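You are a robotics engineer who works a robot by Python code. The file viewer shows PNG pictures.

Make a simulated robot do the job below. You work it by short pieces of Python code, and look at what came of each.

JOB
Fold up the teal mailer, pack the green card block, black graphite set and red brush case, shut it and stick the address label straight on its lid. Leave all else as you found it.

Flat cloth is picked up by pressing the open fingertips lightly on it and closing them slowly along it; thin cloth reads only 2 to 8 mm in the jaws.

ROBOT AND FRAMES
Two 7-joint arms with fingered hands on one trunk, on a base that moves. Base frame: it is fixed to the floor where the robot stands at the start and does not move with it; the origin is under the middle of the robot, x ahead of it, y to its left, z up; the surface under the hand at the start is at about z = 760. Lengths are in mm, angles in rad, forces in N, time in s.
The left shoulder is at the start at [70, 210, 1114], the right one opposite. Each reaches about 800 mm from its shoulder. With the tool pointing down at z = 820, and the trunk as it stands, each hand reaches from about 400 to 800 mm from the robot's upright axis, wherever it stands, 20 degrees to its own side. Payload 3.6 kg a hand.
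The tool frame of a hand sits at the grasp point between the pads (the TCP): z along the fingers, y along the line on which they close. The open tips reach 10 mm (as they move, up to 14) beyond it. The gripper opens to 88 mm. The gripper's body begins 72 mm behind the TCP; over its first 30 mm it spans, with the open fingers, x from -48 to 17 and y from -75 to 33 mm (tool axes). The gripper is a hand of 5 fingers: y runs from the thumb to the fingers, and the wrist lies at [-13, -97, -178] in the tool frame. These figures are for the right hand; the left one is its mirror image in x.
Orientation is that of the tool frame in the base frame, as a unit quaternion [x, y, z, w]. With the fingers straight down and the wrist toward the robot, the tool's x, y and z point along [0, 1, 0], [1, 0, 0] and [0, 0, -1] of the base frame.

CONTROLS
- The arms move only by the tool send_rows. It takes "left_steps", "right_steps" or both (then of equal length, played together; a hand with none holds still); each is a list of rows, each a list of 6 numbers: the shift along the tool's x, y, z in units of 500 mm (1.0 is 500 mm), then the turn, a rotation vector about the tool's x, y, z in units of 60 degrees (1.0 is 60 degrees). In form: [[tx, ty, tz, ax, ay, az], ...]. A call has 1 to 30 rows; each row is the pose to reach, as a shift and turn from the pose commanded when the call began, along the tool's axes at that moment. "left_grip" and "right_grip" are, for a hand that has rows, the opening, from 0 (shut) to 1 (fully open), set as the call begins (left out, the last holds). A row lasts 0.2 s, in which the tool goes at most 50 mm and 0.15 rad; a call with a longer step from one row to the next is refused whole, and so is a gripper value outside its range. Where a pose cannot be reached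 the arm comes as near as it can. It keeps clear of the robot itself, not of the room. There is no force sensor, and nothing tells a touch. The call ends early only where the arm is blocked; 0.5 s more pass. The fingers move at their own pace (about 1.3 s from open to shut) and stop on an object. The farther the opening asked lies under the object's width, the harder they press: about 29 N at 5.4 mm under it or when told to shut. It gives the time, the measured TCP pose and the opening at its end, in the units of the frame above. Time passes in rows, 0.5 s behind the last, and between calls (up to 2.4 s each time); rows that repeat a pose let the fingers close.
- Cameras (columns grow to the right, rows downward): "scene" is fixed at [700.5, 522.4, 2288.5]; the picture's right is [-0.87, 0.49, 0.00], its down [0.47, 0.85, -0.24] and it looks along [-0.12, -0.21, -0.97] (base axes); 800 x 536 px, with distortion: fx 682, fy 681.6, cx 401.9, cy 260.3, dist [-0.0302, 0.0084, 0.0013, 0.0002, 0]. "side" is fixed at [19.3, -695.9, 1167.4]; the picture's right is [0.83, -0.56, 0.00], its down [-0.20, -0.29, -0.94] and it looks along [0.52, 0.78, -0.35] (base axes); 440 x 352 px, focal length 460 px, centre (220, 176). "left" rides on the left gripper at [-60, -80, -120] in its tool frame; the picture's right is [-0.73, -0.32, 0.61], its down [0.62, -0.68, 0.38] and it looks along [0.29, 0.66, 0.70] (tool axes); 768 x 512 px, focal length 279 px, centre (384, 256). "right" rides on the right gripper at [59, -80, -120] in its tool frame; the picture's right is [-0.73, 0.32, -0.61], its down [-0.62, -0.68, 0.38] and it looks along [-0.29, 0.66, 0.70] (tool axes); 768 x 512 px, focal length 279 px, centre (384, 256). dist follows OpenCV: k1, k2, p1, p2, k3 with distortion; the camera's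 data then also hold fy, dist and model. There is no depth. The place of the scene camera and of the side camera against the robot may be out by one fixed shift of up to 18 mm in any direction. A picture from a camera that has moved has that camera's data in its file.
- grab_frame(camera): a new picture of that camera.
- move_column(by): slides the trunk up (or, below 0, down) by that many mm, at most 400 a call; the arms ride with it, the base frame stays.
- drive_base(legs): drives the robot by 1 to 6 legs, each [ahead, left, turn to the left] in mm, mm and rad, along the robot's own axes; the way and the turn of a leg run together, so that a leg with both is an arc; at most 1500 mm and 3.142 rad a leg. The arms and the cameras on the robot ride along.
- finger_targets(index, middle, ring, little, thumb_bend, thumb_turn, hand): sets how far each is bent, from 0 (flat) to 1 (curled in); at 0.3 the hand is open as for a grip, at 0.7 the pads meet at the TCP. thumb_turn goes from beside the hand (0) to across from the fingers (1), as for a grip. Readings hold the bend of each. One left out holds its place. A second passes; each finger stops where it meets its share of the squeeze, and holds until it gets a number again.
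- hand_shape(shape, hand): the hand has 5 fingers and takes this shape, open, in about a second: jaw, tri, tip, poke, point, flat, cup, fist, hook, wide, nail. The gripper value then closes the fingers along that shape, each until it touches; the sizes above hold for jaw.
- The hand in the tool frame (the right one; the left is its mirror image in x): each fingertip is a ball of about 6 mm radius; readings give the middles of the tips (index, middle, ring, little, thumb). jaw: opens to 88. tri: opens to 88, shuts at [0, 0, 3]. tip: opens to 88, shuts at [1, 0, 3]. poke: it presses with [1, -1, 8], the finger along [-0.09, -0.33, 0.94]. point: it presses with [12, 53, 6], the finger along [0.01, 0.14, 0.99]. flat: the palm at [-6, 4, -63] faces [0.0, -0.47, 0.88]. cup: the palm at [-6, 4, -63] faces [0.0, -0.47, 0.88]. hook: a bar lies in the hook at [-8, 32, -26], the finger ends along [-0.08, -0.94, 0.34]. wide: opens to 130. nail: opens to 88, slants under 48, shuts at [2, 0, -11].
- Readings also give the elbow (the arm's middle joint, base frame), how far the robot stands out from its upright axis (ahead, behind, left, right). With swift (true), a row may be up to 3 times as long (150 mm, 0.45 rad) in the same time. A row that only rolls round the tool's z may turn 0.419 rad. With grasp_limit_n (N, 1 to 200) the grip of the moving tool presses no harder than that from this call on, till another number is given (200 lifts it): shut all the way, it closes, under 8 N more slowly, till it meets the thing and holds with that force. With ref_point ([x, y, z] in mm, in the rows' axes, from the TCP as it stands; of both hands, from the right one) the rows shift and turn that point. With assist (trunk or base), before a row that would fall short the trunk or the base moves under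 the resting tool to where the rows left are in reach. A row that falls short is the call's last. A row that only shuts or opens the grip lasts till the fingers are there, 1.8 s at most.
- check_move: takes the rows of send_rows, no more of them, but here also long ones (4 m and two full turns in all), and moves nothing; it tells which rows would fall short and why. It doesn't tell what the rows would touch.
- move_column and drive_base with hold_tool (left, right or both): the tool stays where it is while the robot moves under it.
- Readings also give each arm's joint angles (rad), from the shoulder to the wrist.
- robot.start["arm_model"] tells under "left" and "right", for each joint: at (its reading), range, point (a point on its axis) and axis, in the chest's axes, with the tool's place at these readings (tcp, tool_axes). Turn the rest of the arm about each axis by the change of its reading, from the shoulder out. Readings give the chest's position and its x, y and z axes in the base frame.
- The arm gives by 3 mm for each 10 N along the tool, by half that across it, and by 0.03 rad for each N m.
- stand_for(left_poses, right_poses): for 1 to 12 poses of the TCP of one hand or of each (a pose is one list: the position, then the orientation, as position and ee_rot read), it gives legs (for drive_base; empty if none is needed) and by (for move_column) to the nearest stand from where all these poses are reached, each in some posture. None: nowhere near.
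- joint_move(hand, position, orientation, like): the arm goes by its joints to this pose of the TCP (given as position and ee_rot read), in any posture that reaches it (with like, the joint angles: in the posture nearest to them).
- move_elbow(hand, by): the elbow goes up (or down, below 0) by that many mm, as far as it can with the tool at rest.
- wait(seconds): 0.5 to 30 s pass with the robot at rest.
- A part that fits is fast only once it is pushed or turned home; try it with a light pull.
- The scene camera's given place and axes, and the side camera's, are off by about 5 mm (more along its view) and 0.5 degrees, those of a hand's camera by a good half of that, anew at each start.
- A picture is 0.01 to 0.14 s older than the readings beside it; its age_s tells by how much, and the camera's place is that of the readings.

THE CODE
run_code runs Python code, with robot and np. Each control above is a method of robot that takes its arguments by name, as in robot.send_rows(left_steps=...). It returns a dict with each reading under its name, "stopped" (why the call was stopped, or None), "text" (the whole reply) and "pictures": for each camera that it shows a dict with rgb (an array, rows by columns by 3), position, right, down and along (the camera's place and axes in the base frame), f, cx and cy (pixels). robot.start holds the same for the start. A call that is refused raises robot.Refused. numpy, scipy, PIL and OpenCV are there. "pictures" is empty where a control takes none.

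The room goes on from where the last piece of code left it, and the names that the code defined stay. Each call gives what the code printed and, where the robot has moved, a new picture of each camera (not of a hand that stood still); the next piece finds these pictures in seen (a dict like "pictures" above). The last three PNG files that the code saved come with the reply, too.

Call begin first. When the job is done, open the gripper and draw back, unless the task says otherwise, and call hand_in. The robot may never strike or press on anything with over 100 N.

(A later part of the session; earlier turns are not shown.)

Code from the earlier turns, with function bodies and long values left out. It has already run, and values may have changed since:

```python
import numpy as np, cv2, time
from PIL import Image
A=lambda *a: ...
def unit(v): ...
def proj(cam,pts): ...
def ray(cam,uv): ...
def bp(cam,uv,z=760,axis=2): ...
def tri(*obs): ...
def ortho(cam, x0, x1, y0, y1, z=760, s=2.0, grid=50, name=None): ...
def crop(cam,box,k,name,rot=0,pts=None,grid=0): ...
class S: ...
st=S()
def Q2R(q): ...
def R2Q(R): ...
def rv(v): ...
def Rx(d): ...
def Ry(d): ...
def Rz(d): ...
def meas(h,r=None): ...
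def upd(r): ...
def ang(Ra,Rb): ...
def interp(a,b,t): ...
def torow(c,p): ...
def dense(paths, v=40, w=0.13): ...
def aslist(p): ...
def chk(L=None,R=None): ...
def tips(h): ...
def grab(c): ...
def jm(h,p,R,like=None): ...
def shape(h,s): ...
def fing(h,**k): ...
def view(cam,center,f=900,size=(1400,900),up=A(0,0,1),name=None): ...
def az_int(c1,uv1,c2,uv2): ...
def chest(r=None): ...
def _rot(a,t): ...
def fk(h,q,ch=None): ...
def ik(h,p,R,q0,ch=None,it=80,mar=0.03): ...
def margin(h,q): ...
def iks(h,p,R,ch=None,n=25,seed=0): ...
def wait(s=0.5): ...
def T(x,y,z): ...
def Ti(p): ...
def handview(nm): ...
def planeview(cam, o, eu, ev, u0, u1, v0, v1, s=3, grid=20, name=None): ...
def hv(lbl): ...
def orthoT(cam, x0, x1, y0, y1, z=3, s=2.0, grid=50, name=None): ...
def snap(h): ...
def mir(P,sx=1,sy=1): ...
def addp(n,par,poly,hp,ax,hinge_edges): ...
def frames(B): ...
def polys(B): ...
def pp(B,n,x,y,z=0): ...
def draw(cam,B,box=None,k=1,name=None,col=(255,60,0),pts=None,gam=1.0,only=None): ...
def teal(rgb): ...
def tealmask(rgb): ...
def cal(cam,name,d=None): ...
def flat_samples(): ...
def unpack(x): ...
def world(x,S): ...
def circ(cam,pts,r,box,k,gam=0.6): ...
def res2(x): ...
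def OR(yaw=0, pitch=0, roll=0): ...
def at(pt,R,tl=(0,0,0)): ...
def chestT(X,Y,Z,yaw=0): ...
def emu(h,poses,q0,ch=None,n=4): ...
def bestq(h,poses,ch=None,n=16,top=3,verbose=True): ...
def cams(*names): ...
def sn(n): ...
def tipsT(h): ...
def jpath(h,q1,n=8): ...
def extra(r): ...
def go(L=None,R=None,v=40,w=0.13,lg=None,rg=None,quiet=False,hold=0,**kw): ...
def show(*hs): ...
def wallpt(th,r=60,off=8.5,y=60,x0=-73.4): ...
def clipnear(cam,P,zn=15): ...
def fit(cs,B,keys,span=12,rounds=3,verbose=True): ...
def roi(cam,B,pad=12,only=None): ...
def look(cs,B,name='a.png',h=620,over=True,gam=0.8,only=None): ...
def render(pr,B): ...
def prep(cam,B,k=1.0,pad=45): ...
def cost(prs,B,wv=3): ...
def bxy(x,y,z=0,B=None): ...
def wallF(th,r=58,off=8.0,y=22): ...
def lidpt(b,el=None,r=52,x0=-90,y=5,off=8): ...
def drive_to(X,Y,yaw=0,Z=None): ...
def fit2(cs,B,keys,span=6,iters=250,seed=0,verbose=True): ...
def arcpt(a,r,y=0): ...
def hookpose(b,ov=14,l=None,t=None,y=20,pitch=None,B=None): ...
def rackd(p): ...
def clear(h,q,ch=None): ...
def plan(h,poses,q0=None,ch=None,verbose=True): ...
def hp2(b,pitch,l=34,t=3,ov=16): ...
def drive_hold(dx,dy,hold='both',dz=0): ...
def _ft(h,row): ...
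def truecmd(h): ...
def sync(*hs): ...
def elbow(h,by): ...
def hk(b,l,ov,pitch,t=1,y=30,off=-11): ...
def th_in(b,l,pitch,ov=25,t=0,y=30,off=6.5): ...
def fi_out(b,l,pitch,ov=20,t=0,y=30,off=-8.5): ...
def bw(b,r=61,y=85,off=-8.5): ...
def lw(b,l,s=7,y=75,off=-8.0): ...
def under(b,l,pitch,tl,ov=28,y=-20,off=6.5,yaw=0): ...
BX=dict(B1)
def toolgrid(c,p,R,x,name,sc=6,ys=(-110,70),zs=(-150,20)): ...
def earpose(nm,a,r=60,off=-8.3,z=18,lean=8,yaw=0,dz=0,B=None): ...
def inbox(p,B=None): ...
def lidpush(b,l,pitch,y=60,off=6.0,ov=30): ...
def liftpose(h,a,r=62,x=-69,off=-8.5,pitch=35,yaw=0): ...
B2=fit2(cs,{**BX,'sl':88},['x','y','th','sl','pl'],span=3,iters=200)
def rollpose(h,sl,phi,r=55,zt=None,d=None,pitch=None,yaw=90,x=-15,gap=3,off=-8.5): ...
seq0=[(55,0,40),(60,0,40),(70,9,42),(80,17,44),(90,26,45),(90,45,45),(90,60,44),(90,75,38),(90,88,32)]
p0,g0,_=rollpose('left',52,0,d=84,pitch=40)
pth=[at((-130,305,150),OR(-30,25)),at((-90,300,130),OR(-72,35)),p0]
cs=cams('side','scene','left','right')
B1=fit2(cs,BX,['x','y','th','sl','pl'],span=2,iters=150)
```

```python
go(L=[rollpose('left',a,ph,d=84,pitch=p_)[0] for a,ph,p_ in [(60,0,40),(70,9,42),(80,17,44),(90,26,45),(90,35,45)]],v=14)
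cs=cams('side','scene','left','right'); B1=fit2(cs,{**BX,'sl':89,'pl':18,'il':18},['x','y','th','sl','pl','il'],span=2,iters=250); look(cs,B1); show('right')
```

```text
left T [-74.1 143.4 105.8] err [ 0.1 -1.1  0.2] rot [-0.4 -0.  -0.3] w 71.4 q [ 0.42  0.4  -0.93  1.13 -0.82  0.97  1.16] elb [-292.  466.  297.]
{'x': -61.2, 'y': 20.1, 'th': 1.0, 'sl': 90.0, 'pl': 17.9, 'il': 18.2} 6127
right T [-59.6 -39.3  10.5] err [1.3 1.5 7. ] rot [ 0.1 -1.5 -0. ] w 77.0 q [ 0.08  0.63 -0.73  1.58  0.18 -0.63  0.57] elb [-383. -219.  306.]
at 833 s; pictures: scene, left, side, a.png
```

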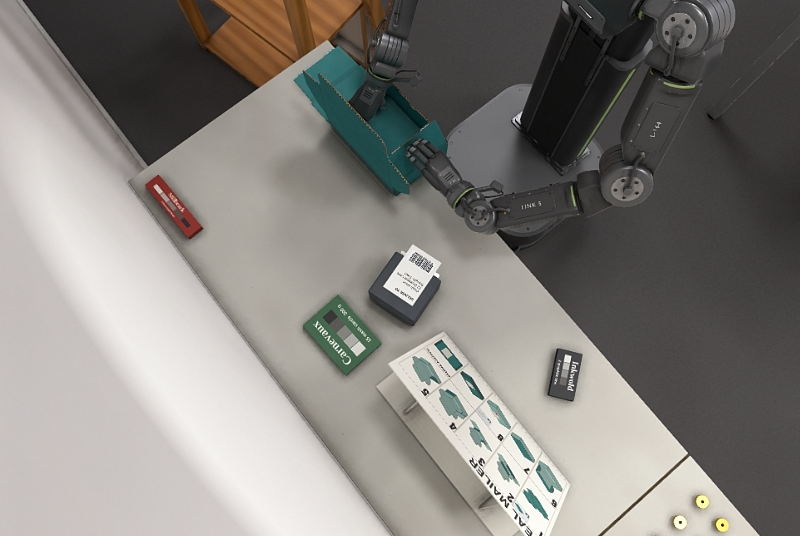

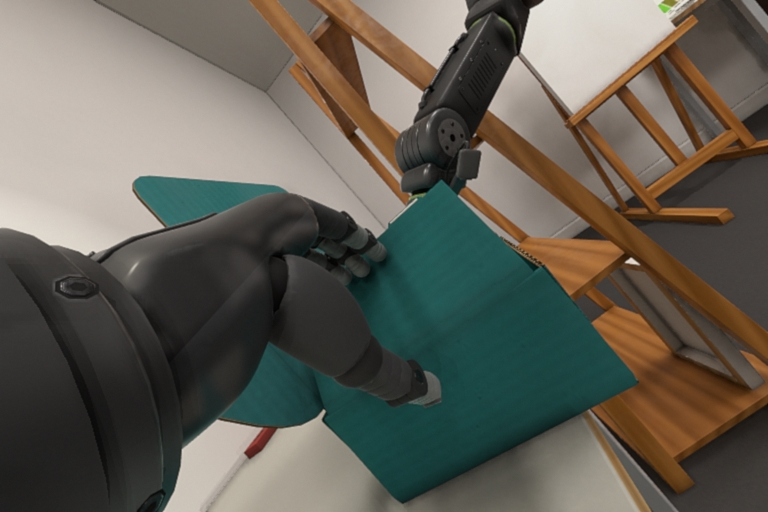

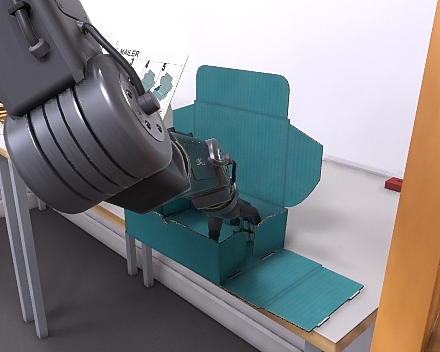

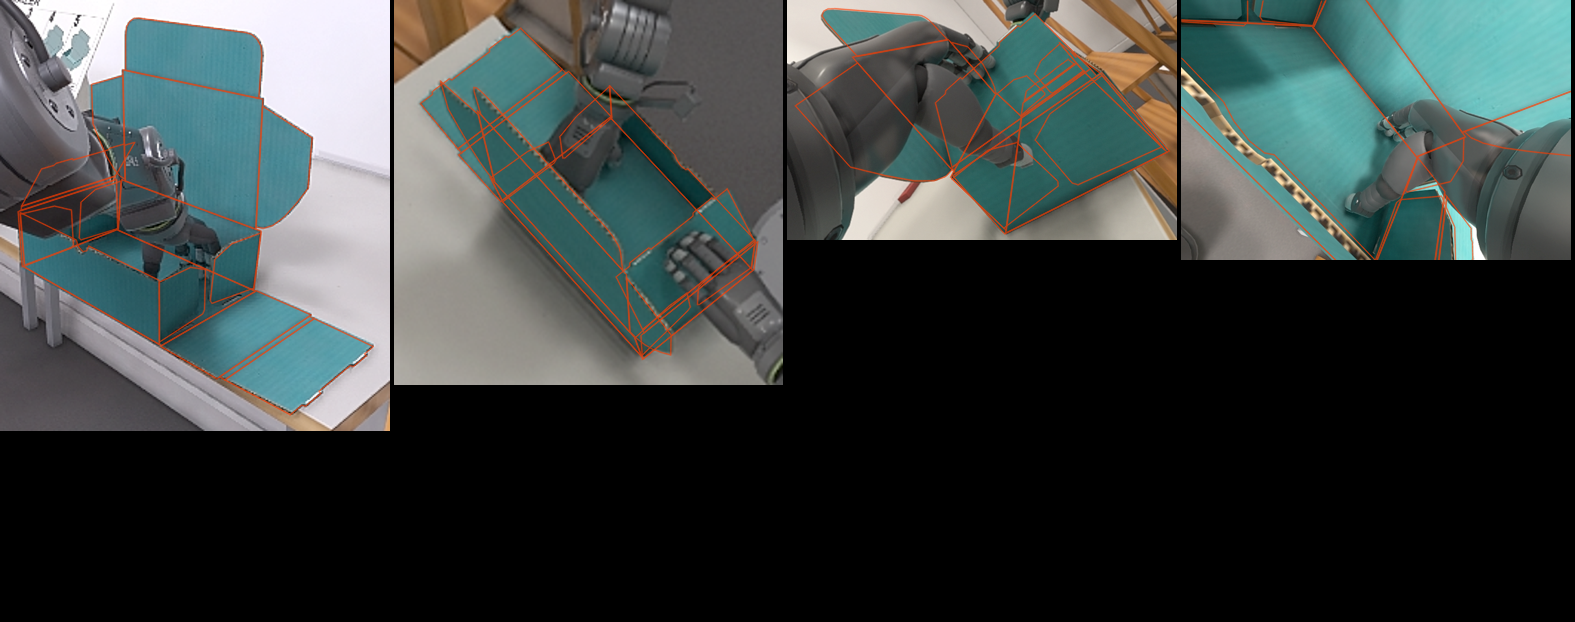

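```python
BX.update({'x':-61.3,'y':20.0,'th':1.2,'sl':90})
sq=[rollpose('left',90,ph,d=84,pitch=p_) for ph,p_ in [(45,45),(60,43),(75,38),(88,32)]]
for ps,g,_ in sq: print(np.round(inbox(ps[0]+ps[1]@A(0,-42.5,3)),1))
go(L=[s_[0] for s_ in sq],v=12)
cs=cams('side','scene','left','right'); B1=fit2(cs,{**BX,'sl':89,'pl':44,'il':44},['x','y','th','sl','pl','il','f'],span=2,iters=250); look(cs,B1); show('right')
```

```text
[-10.2 144.3  68.2]
[-10.2 135.1  59.9]
[-10.2 131.6  52.6]
[-10.2 132.4  47.3]
left T [-72.8 119.6  72.4] err [0.8 1.9 0.1] rot [-0.2 -0.2 -0.1] w 72.8 q [ 0.51  0.37 -1.11  1.15 -1.    0.75  1.35] elb [-269.  453.  307.]
{'x': -61.3, 'y': 19.6, 'th': 1.2, 'sl': 91.8, 'pl': 43.9, 'il': 45.2, 'f': 89.4} 6396
right T [-59.4 -39.6  10.4] err [1.5 1.2 6.9] rot [ 0.2 -1.6  0. ] w 77.0 q [ 0.08  0.63 -0.73  1.58  0.18 -0.63  0.57] elb [-383. -219.  306.]
at 837 s; pictures: scene, left, side, a.png
```

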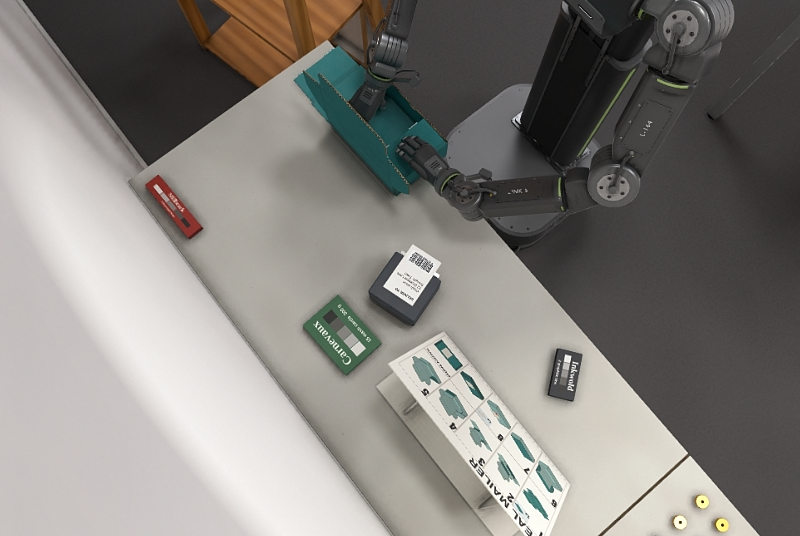

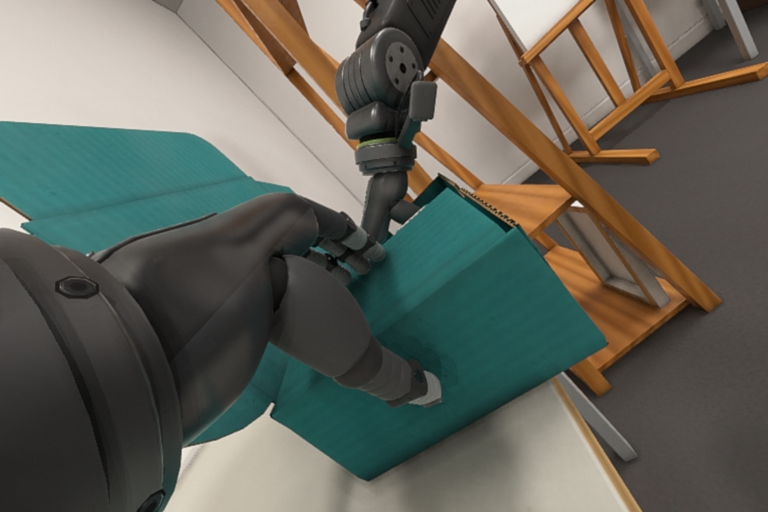

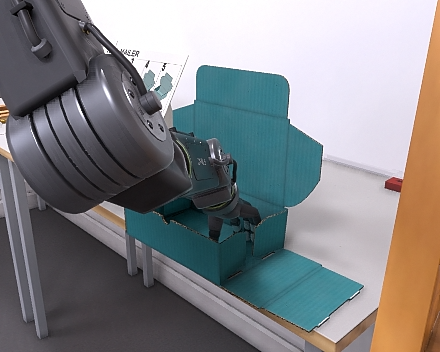

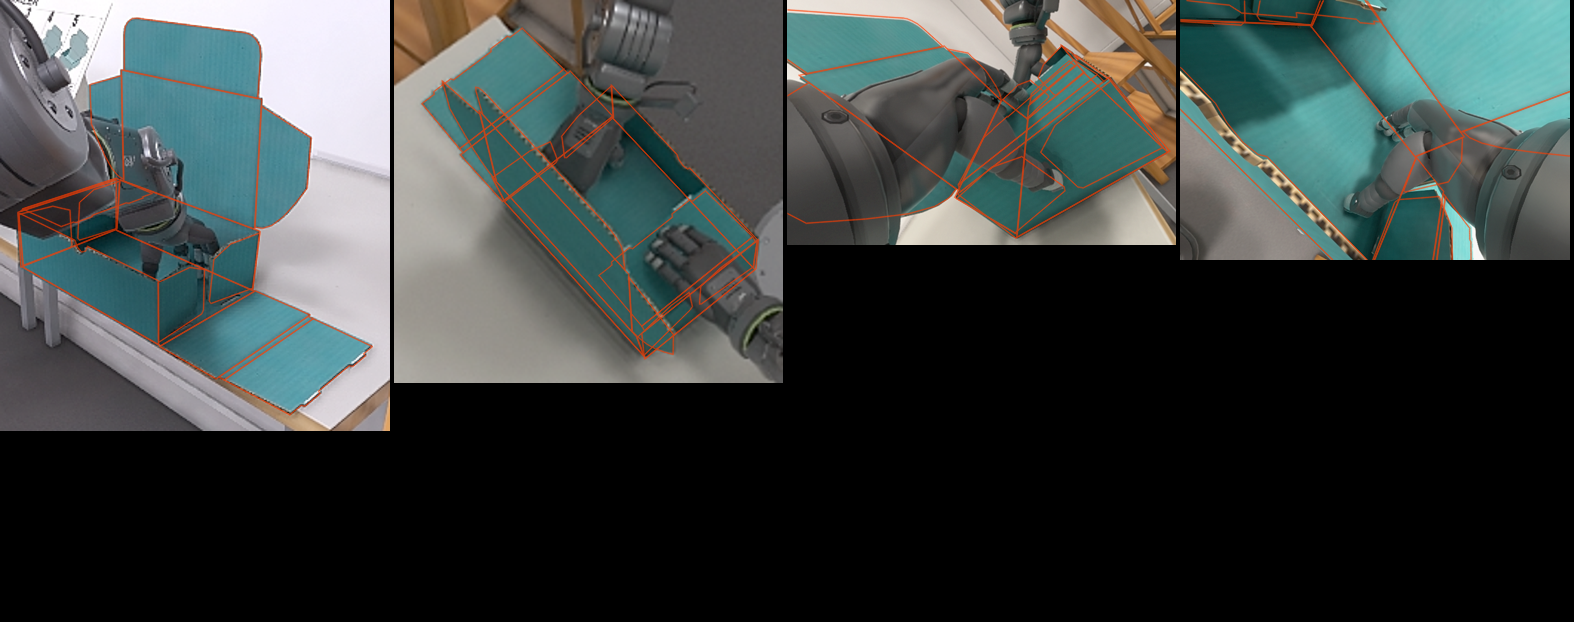

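```python
def rollstep(h,ph,z_,r_,gap=2,**kw):
    ps,g,inf=rollpose(h,90,ph,zt=z_,r=r_,gap=gap)
    go(**{h[0].upper():[ps],h[0]+'g':float(g)},v=10,quiet=True,**kw)
    print(ph,inf,'w',st.last[h+'_grip_width'],[np.round(inbox(t_),1).tolist() for t_ in np.array(tips(h))[[0,4]]])
for ph,z_,r_ in ((104,45,55),(120,42,55)): rollstep('left',ph,z_,r_)
cs=cams('side','scene','left','right'); look(cs,{**BX,'pl':60,'il':60},'b.png')
```

```text
104 (np.float64(77.4), np.float64(23.3)) w 38.6 [[-14.7, 77.1, 70.4], [-11.2, 123.2, 50.2]]
120 (np.float64(70.3), np.float64(14.7)) w 57.2 [[-16.3, 60.5, 60.6], [-11.4, 131.8, 42.4]]
at 842 s; pictures: scene, left, side, b.png
```

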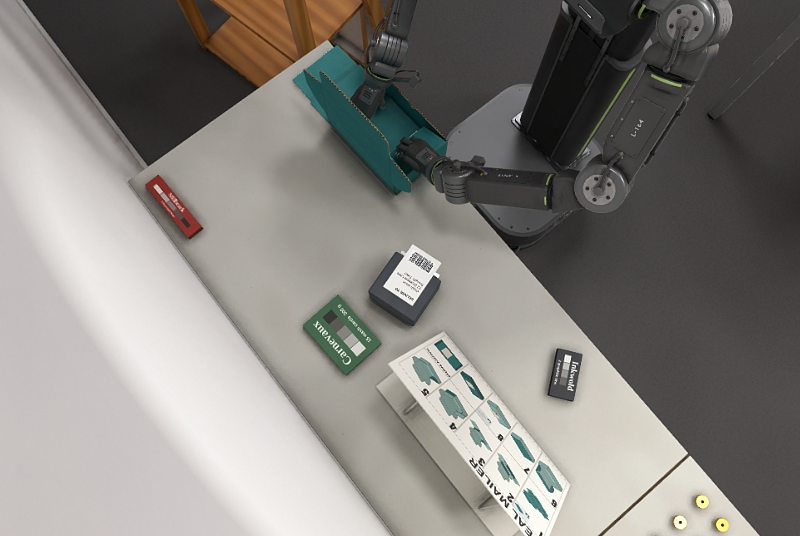

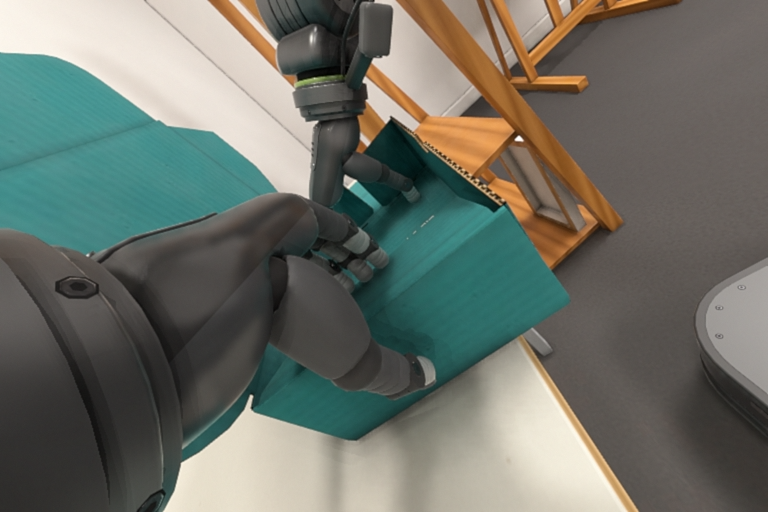

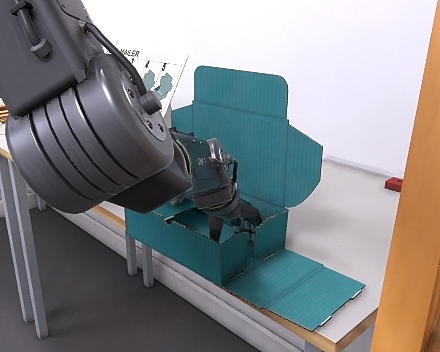

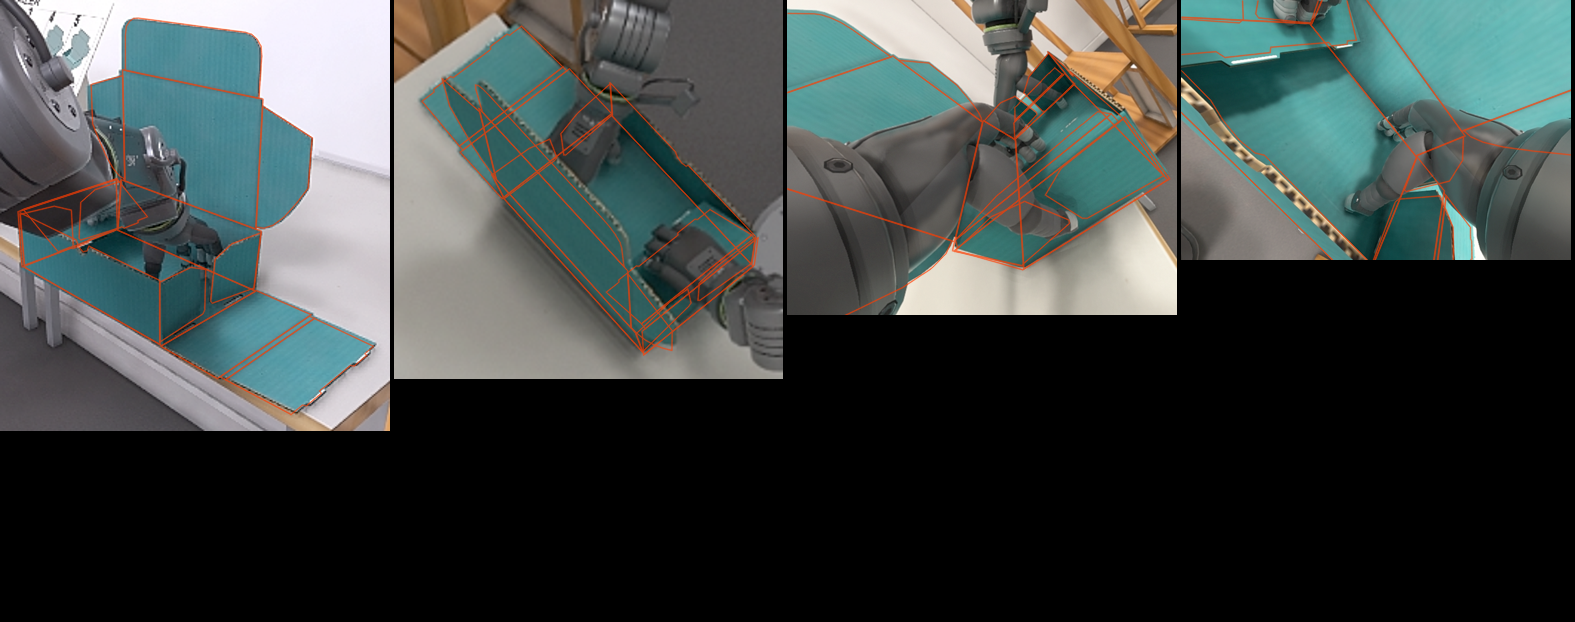

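```python
B1=fit2(cs,{**BX,'y':17,'sl':87,'pl':60,'il':62},['x','y','th','sl','pl','il','f','b'],span=2.5,iters=500); look(cs,B1); show('left','right'); print(st.last['left_fingertips'],st.last.get('left_bend'))
```

```text
{'x': -60.9, 'y': 18.1, 'th': 1.7, 'sl': 87.9, 'pl': 56.1, 'il': 62.9, 'f': 89.1, 'b': 85.3} 6951
left T [-73.9 118.6  54.2] err [-0.3  1.8  0.3] rot [-0.2 -0.1  0.1] w 57.2 q [ 0.69  0.39 -1.41  1.25 -1.35  0.56  1.87] elb [-229.  455.  335.]
right T [-58.5 -41.4   9.7] err [ 2.4 -0.6  6.2] rot [-0.  -1.4 -0.2] w 76.7 q [ 0.09  0.63 -0.73  1.57  0.18 -0.64  0.57] elb [-382. -217.  302.]
[[-5.9, 38.7, 3.7], [9.4, 34.5, 2.5], [23.3, 34.9, -0.1], [35.6, 37.8, -10.7], [-0.9, -34.8, 2.9]] [0.41, 0.44, 0.44, 0.43, 0.45, 0.99]
at 842 s; pictures: a.png
```

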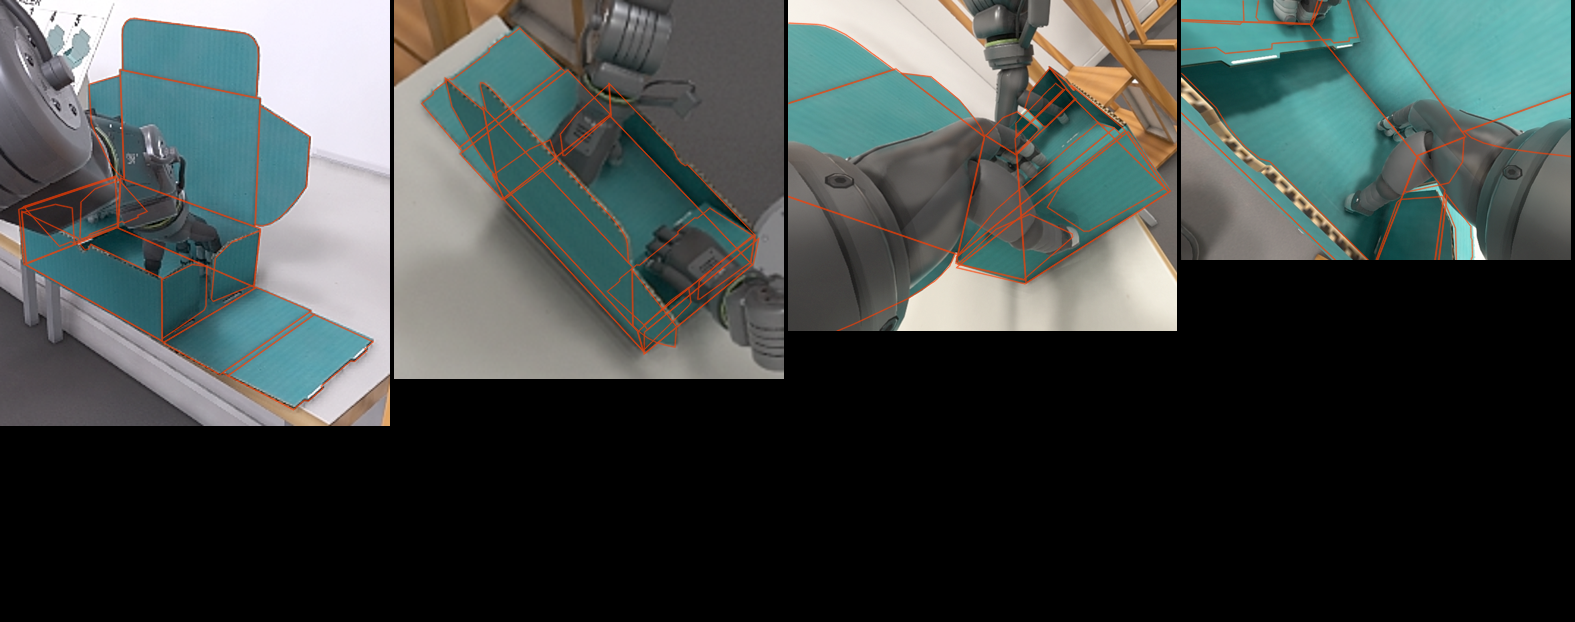

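```python
BX.update({'x':-61.0,'y':18.3,'th':1.6,'b':85,'f':89.2})
for ph,z_,r_ in ((135,38,55),(150,33,54)): rollstep('left',ph,z_,r_,grasp_limit_n=8)
cs=cams('side','scene','left','right'); B1=fit2(cs,{**BX,'sl':88,'pl':75,'il':77},['x','y','th','sl','pl','il'],span=2.5,iters=300); look(cs,B1); print(st.last['left_fingertips'])
```

```text
135 (np.float64(62.0), np.float64(7.7)) w 48.8 [[-15.5, 68.6, 47.2], [-11.4, 127.0, 40.0]]
150 (np.float64(51.2), np.float64(3.2)) w 40.0 [[-17.0, 75.7, 36.1], [-12.5, 126.7, 34.6]]
{'x': -61.8, 'y': 18.2, 'th': 1.7, 'sl': 98.5, 'pl': 70.6, 'il': 70.7} 6592
[[-5.6, 28.9, 3.8], [8.8, 28.6, 2.3], [23.4, 26.9, 0.5], [36.1, 25.6, -9.4], [-1.3, -22.1, 2.3]]
at 846 s; pictures: scene, left, side, a.png
```

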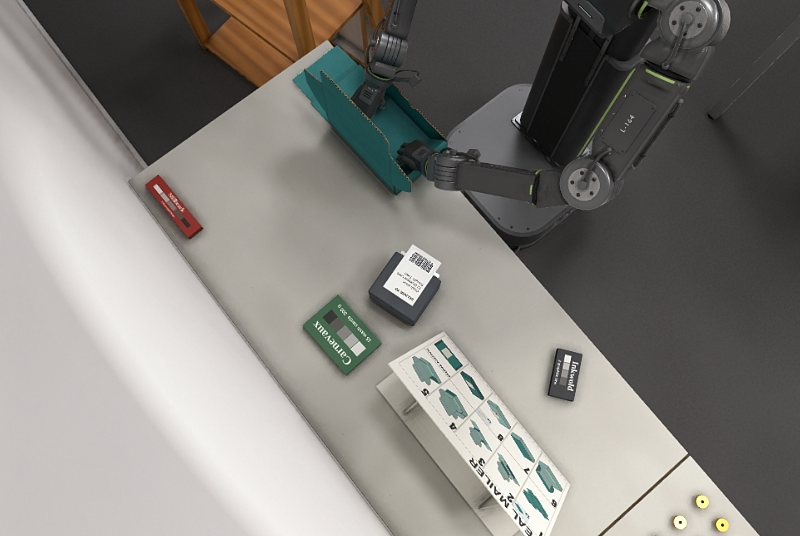

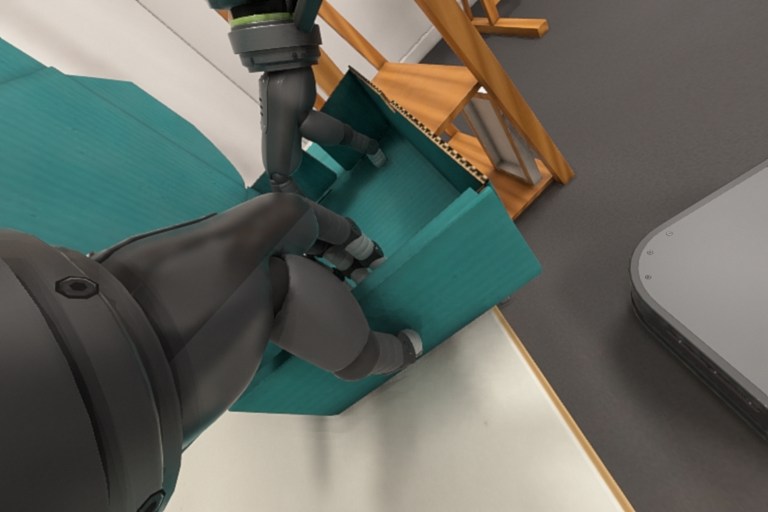

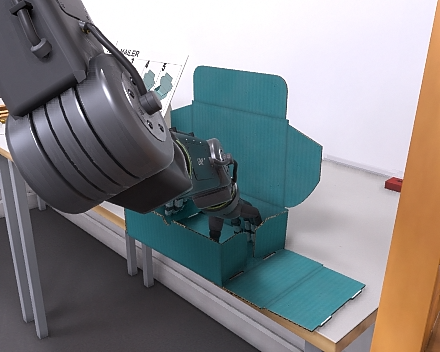

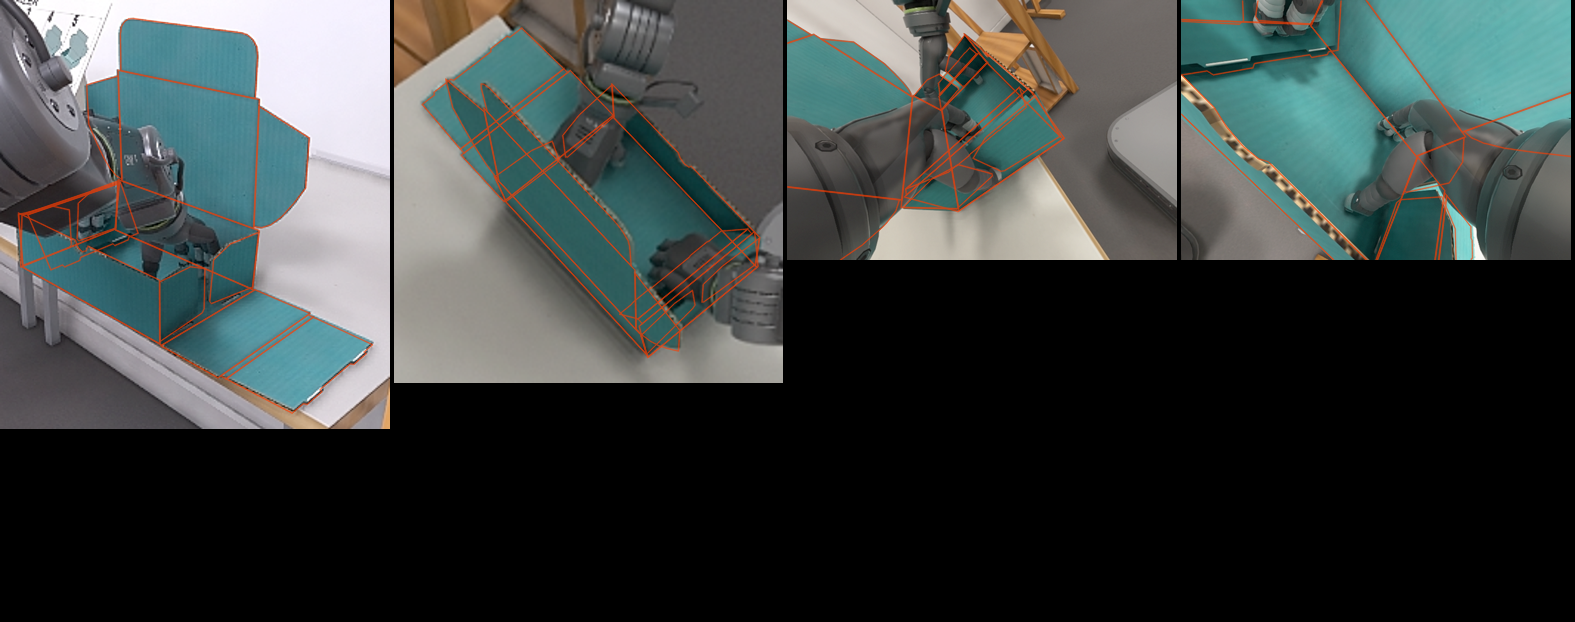

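```python
rollstep('left',165,28,53,gap=1)
def pinchpose(h,x=-10,z=30,Y=116):
    s=1 if h=='left' else -1
    return at(bxy(x,s*Y,z),OR(BX['th']-s*90,0))
go(L=[pinchpose('left')],v=6,lg=0.0,hold=5,grasp_limit_n=12)
print(st.last['left_fingertips'],[np.round(inbox(t_),1).tolist() for t_ in tips('left')])
cs=cams('side','scene','left','right'); look(cs,{**BX,'sl':90,'pl':90,'il':90})
```

```text
165 (np.float64(37.9), np.float64(0.8)) w 30.6 [[-15.6, 88.3, 29.0], [-10.9, 126.5, 30.0]]
left T [-74.5 132.   32.3] err [-0.3 -1.9  2.3] rot [-0.3 -0.3 -0.2] w 24.6 q [ 0.83  0.34 -1.64  1.24 -1.66  0.55  2.3 ] elb [-203.  440.  356.]
[[-5.2, 21.4, 3.5], [9.7, 21.8, 3.5], [23.0, 20.8, 0.5], [35.6, 16.9, -10.1], [-0.2, -11.6, 0.5]] [[-15.6, 92.7, 28.9], [-0.7, 92.2, 29.0], [12.6, 93.2, 32.0], [25.2, 97.1, 42.7], [-10.5, 125.7, 31.7]]
at 851 s; pictures: scene, left, side, a.png
```

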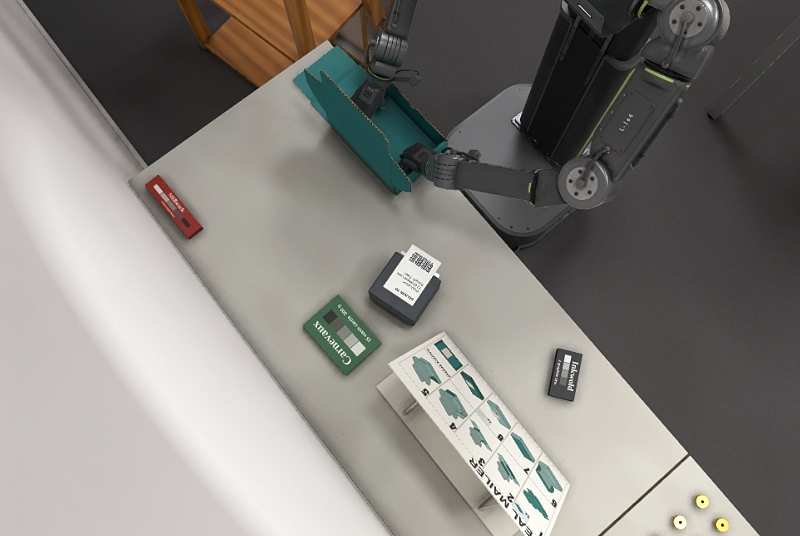

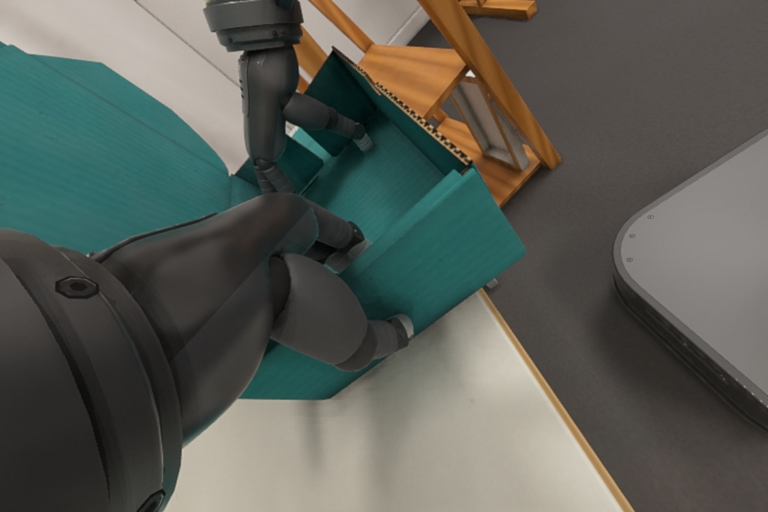

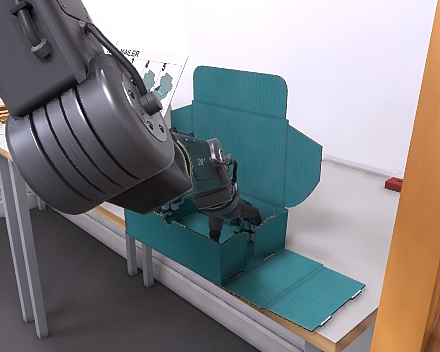

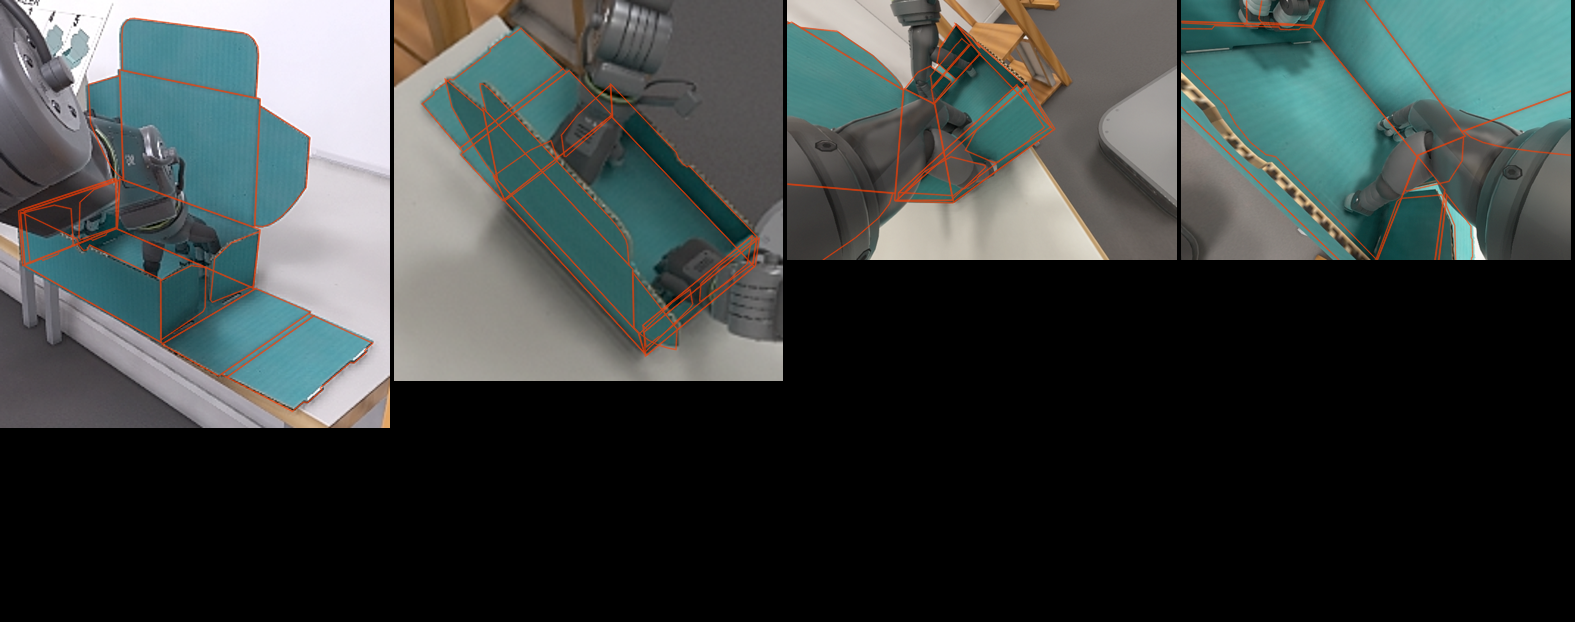

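```python
cR=cs[3]
im=cv2.resize(cR['rgb'][0:160,0:320],None,fx=4,fy=4,interpolation=cv2.INTER_CUBIC); im=(255*(im/255.)**0.7).astype(np.uint8)
Image.fromarray(im).save('a.png')
for uv in [(10,101),(95,94),(215,86),(255,83)]: print(inbox(bp(cR,uv,762.5)))
```

```text
[-54.04  95.31   2.5 ]
[-28.93  95.69   2.5 ]
[26.63 95.34  2.5 ]
[54.93 95.4   2.5 ]
at 851 s; pictures: a.png
```

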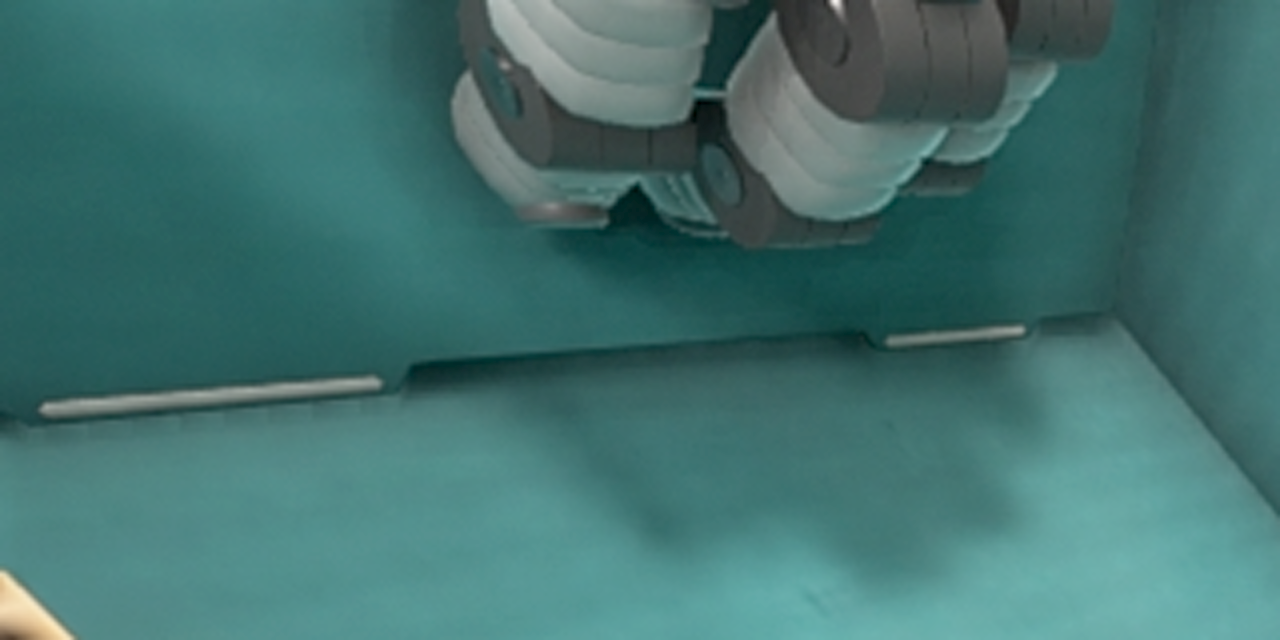

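```python
go(L=[pinchpose('left')],v=6,lg=0.0,hold=7,grasp_limit_n=200)
print(st.last['left_fingertips'],[np.round(inbox(t_),1).tolist() for t_ in tips('left')])
cs=cams('side','scene','left','right'); cR=cs[3]
im=cv2.resize(cR['rgb'][0:160,0:320],None,fx=4,fy=4,interpolation=cv2.INTER_CUBIC); im=(255*(im/255.)**0.7).astype(np.uint8)
Image.fromarray(im).save('a.png')
```

```text
left T [-74.3 136.2  29.9] err [-0.1  2.2 -0.1] rot [ 0.2 -0.1 -0.3] w 12.6 q [ 0.83  0.34 -1.64  1.24 -1.66  0.56  2.3 ] elb [-202.  446.  359.]
[[-5.3, 10.9, 1.8], [9.6, 12.3, 2.5], [22.9, 12.1, -0.9], [36.8, 11.3, -9.6], [-0.2, -5.1, 0.0]] [[-15.4, 107.3, 28.0], [-0.5, 105.9, 27.4], [12.8, 106.0, 30.8], [26.7, 106.7, 39.5], [-10.2, 123.3, 29.9]]
at 855 s; pictures: scene, left, side, a.png
```

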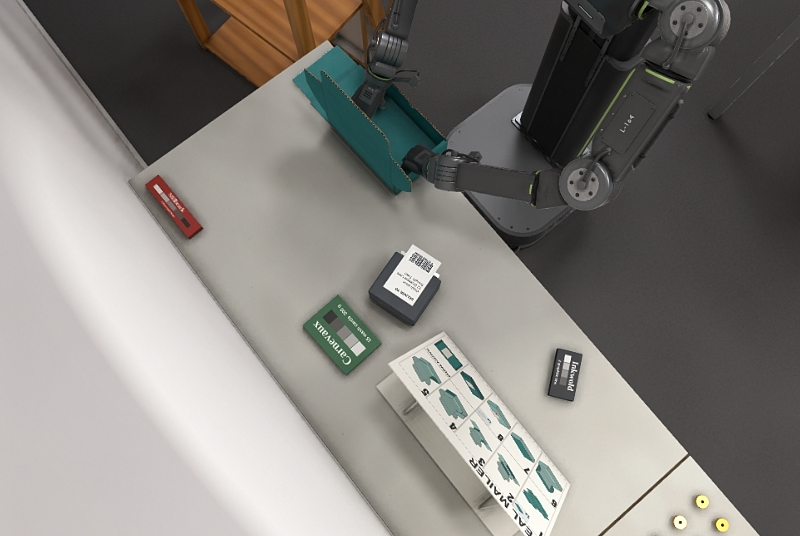

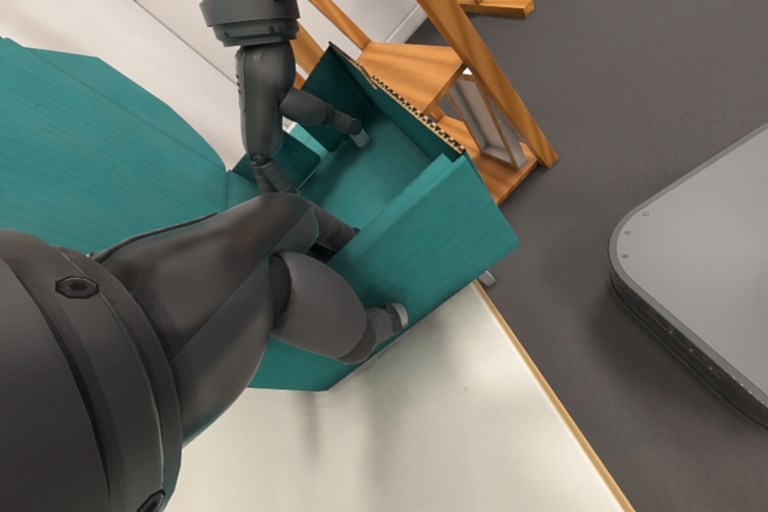

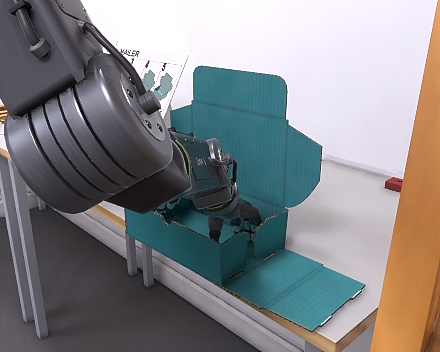

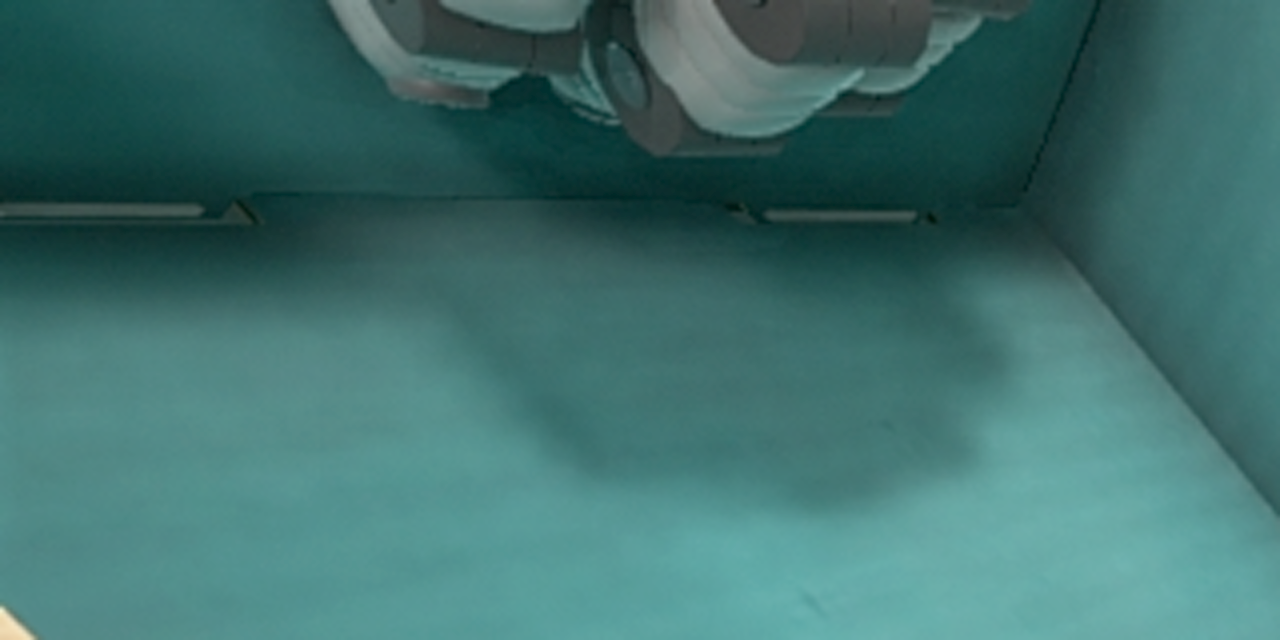

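```python
go(L=[pinchpose('left')],lg=0.35,hold=3,quiet=True)
cs0=cams('right')
go(L=[pinchpose('left',z=110)],v=20)
cs=cams('side','scene','left','right'); cR=cs[3]
im=cv2.resize(cR['rgb'][0:160,0:320],None,fx=4,fy=4,interpolation=cv2.INTER_CUBIC); im=(255*(im/255.)**0.7).astype(np.uint8)
Image.fromarray(im).save('b.png')
B1=fit2(cs,{**BX,'sl':90,'pl':90,'il':90},['x','y','th','sl','f','b','l'],span=2,iters=300); look(cs,B1)
```

```text
left T [-75.3 133.  111.5] err [-1.  -1.   1.5] rot [ 0.2 -0.1 -0.2] w 32.0 q [ 0.96  0.45 -1.63  1.54 -1.8   0.66  2.6 ] elb [-188.  475.  394.]
{'x': -61.3, 'y': 17.7, 'th': 1.7, 'sl': 90.8, 'f': 88.5, 'b': 85.1, 'l': 7.5} 6151
at 861 s; pictures: scene, left, side, b.png, a.png
```

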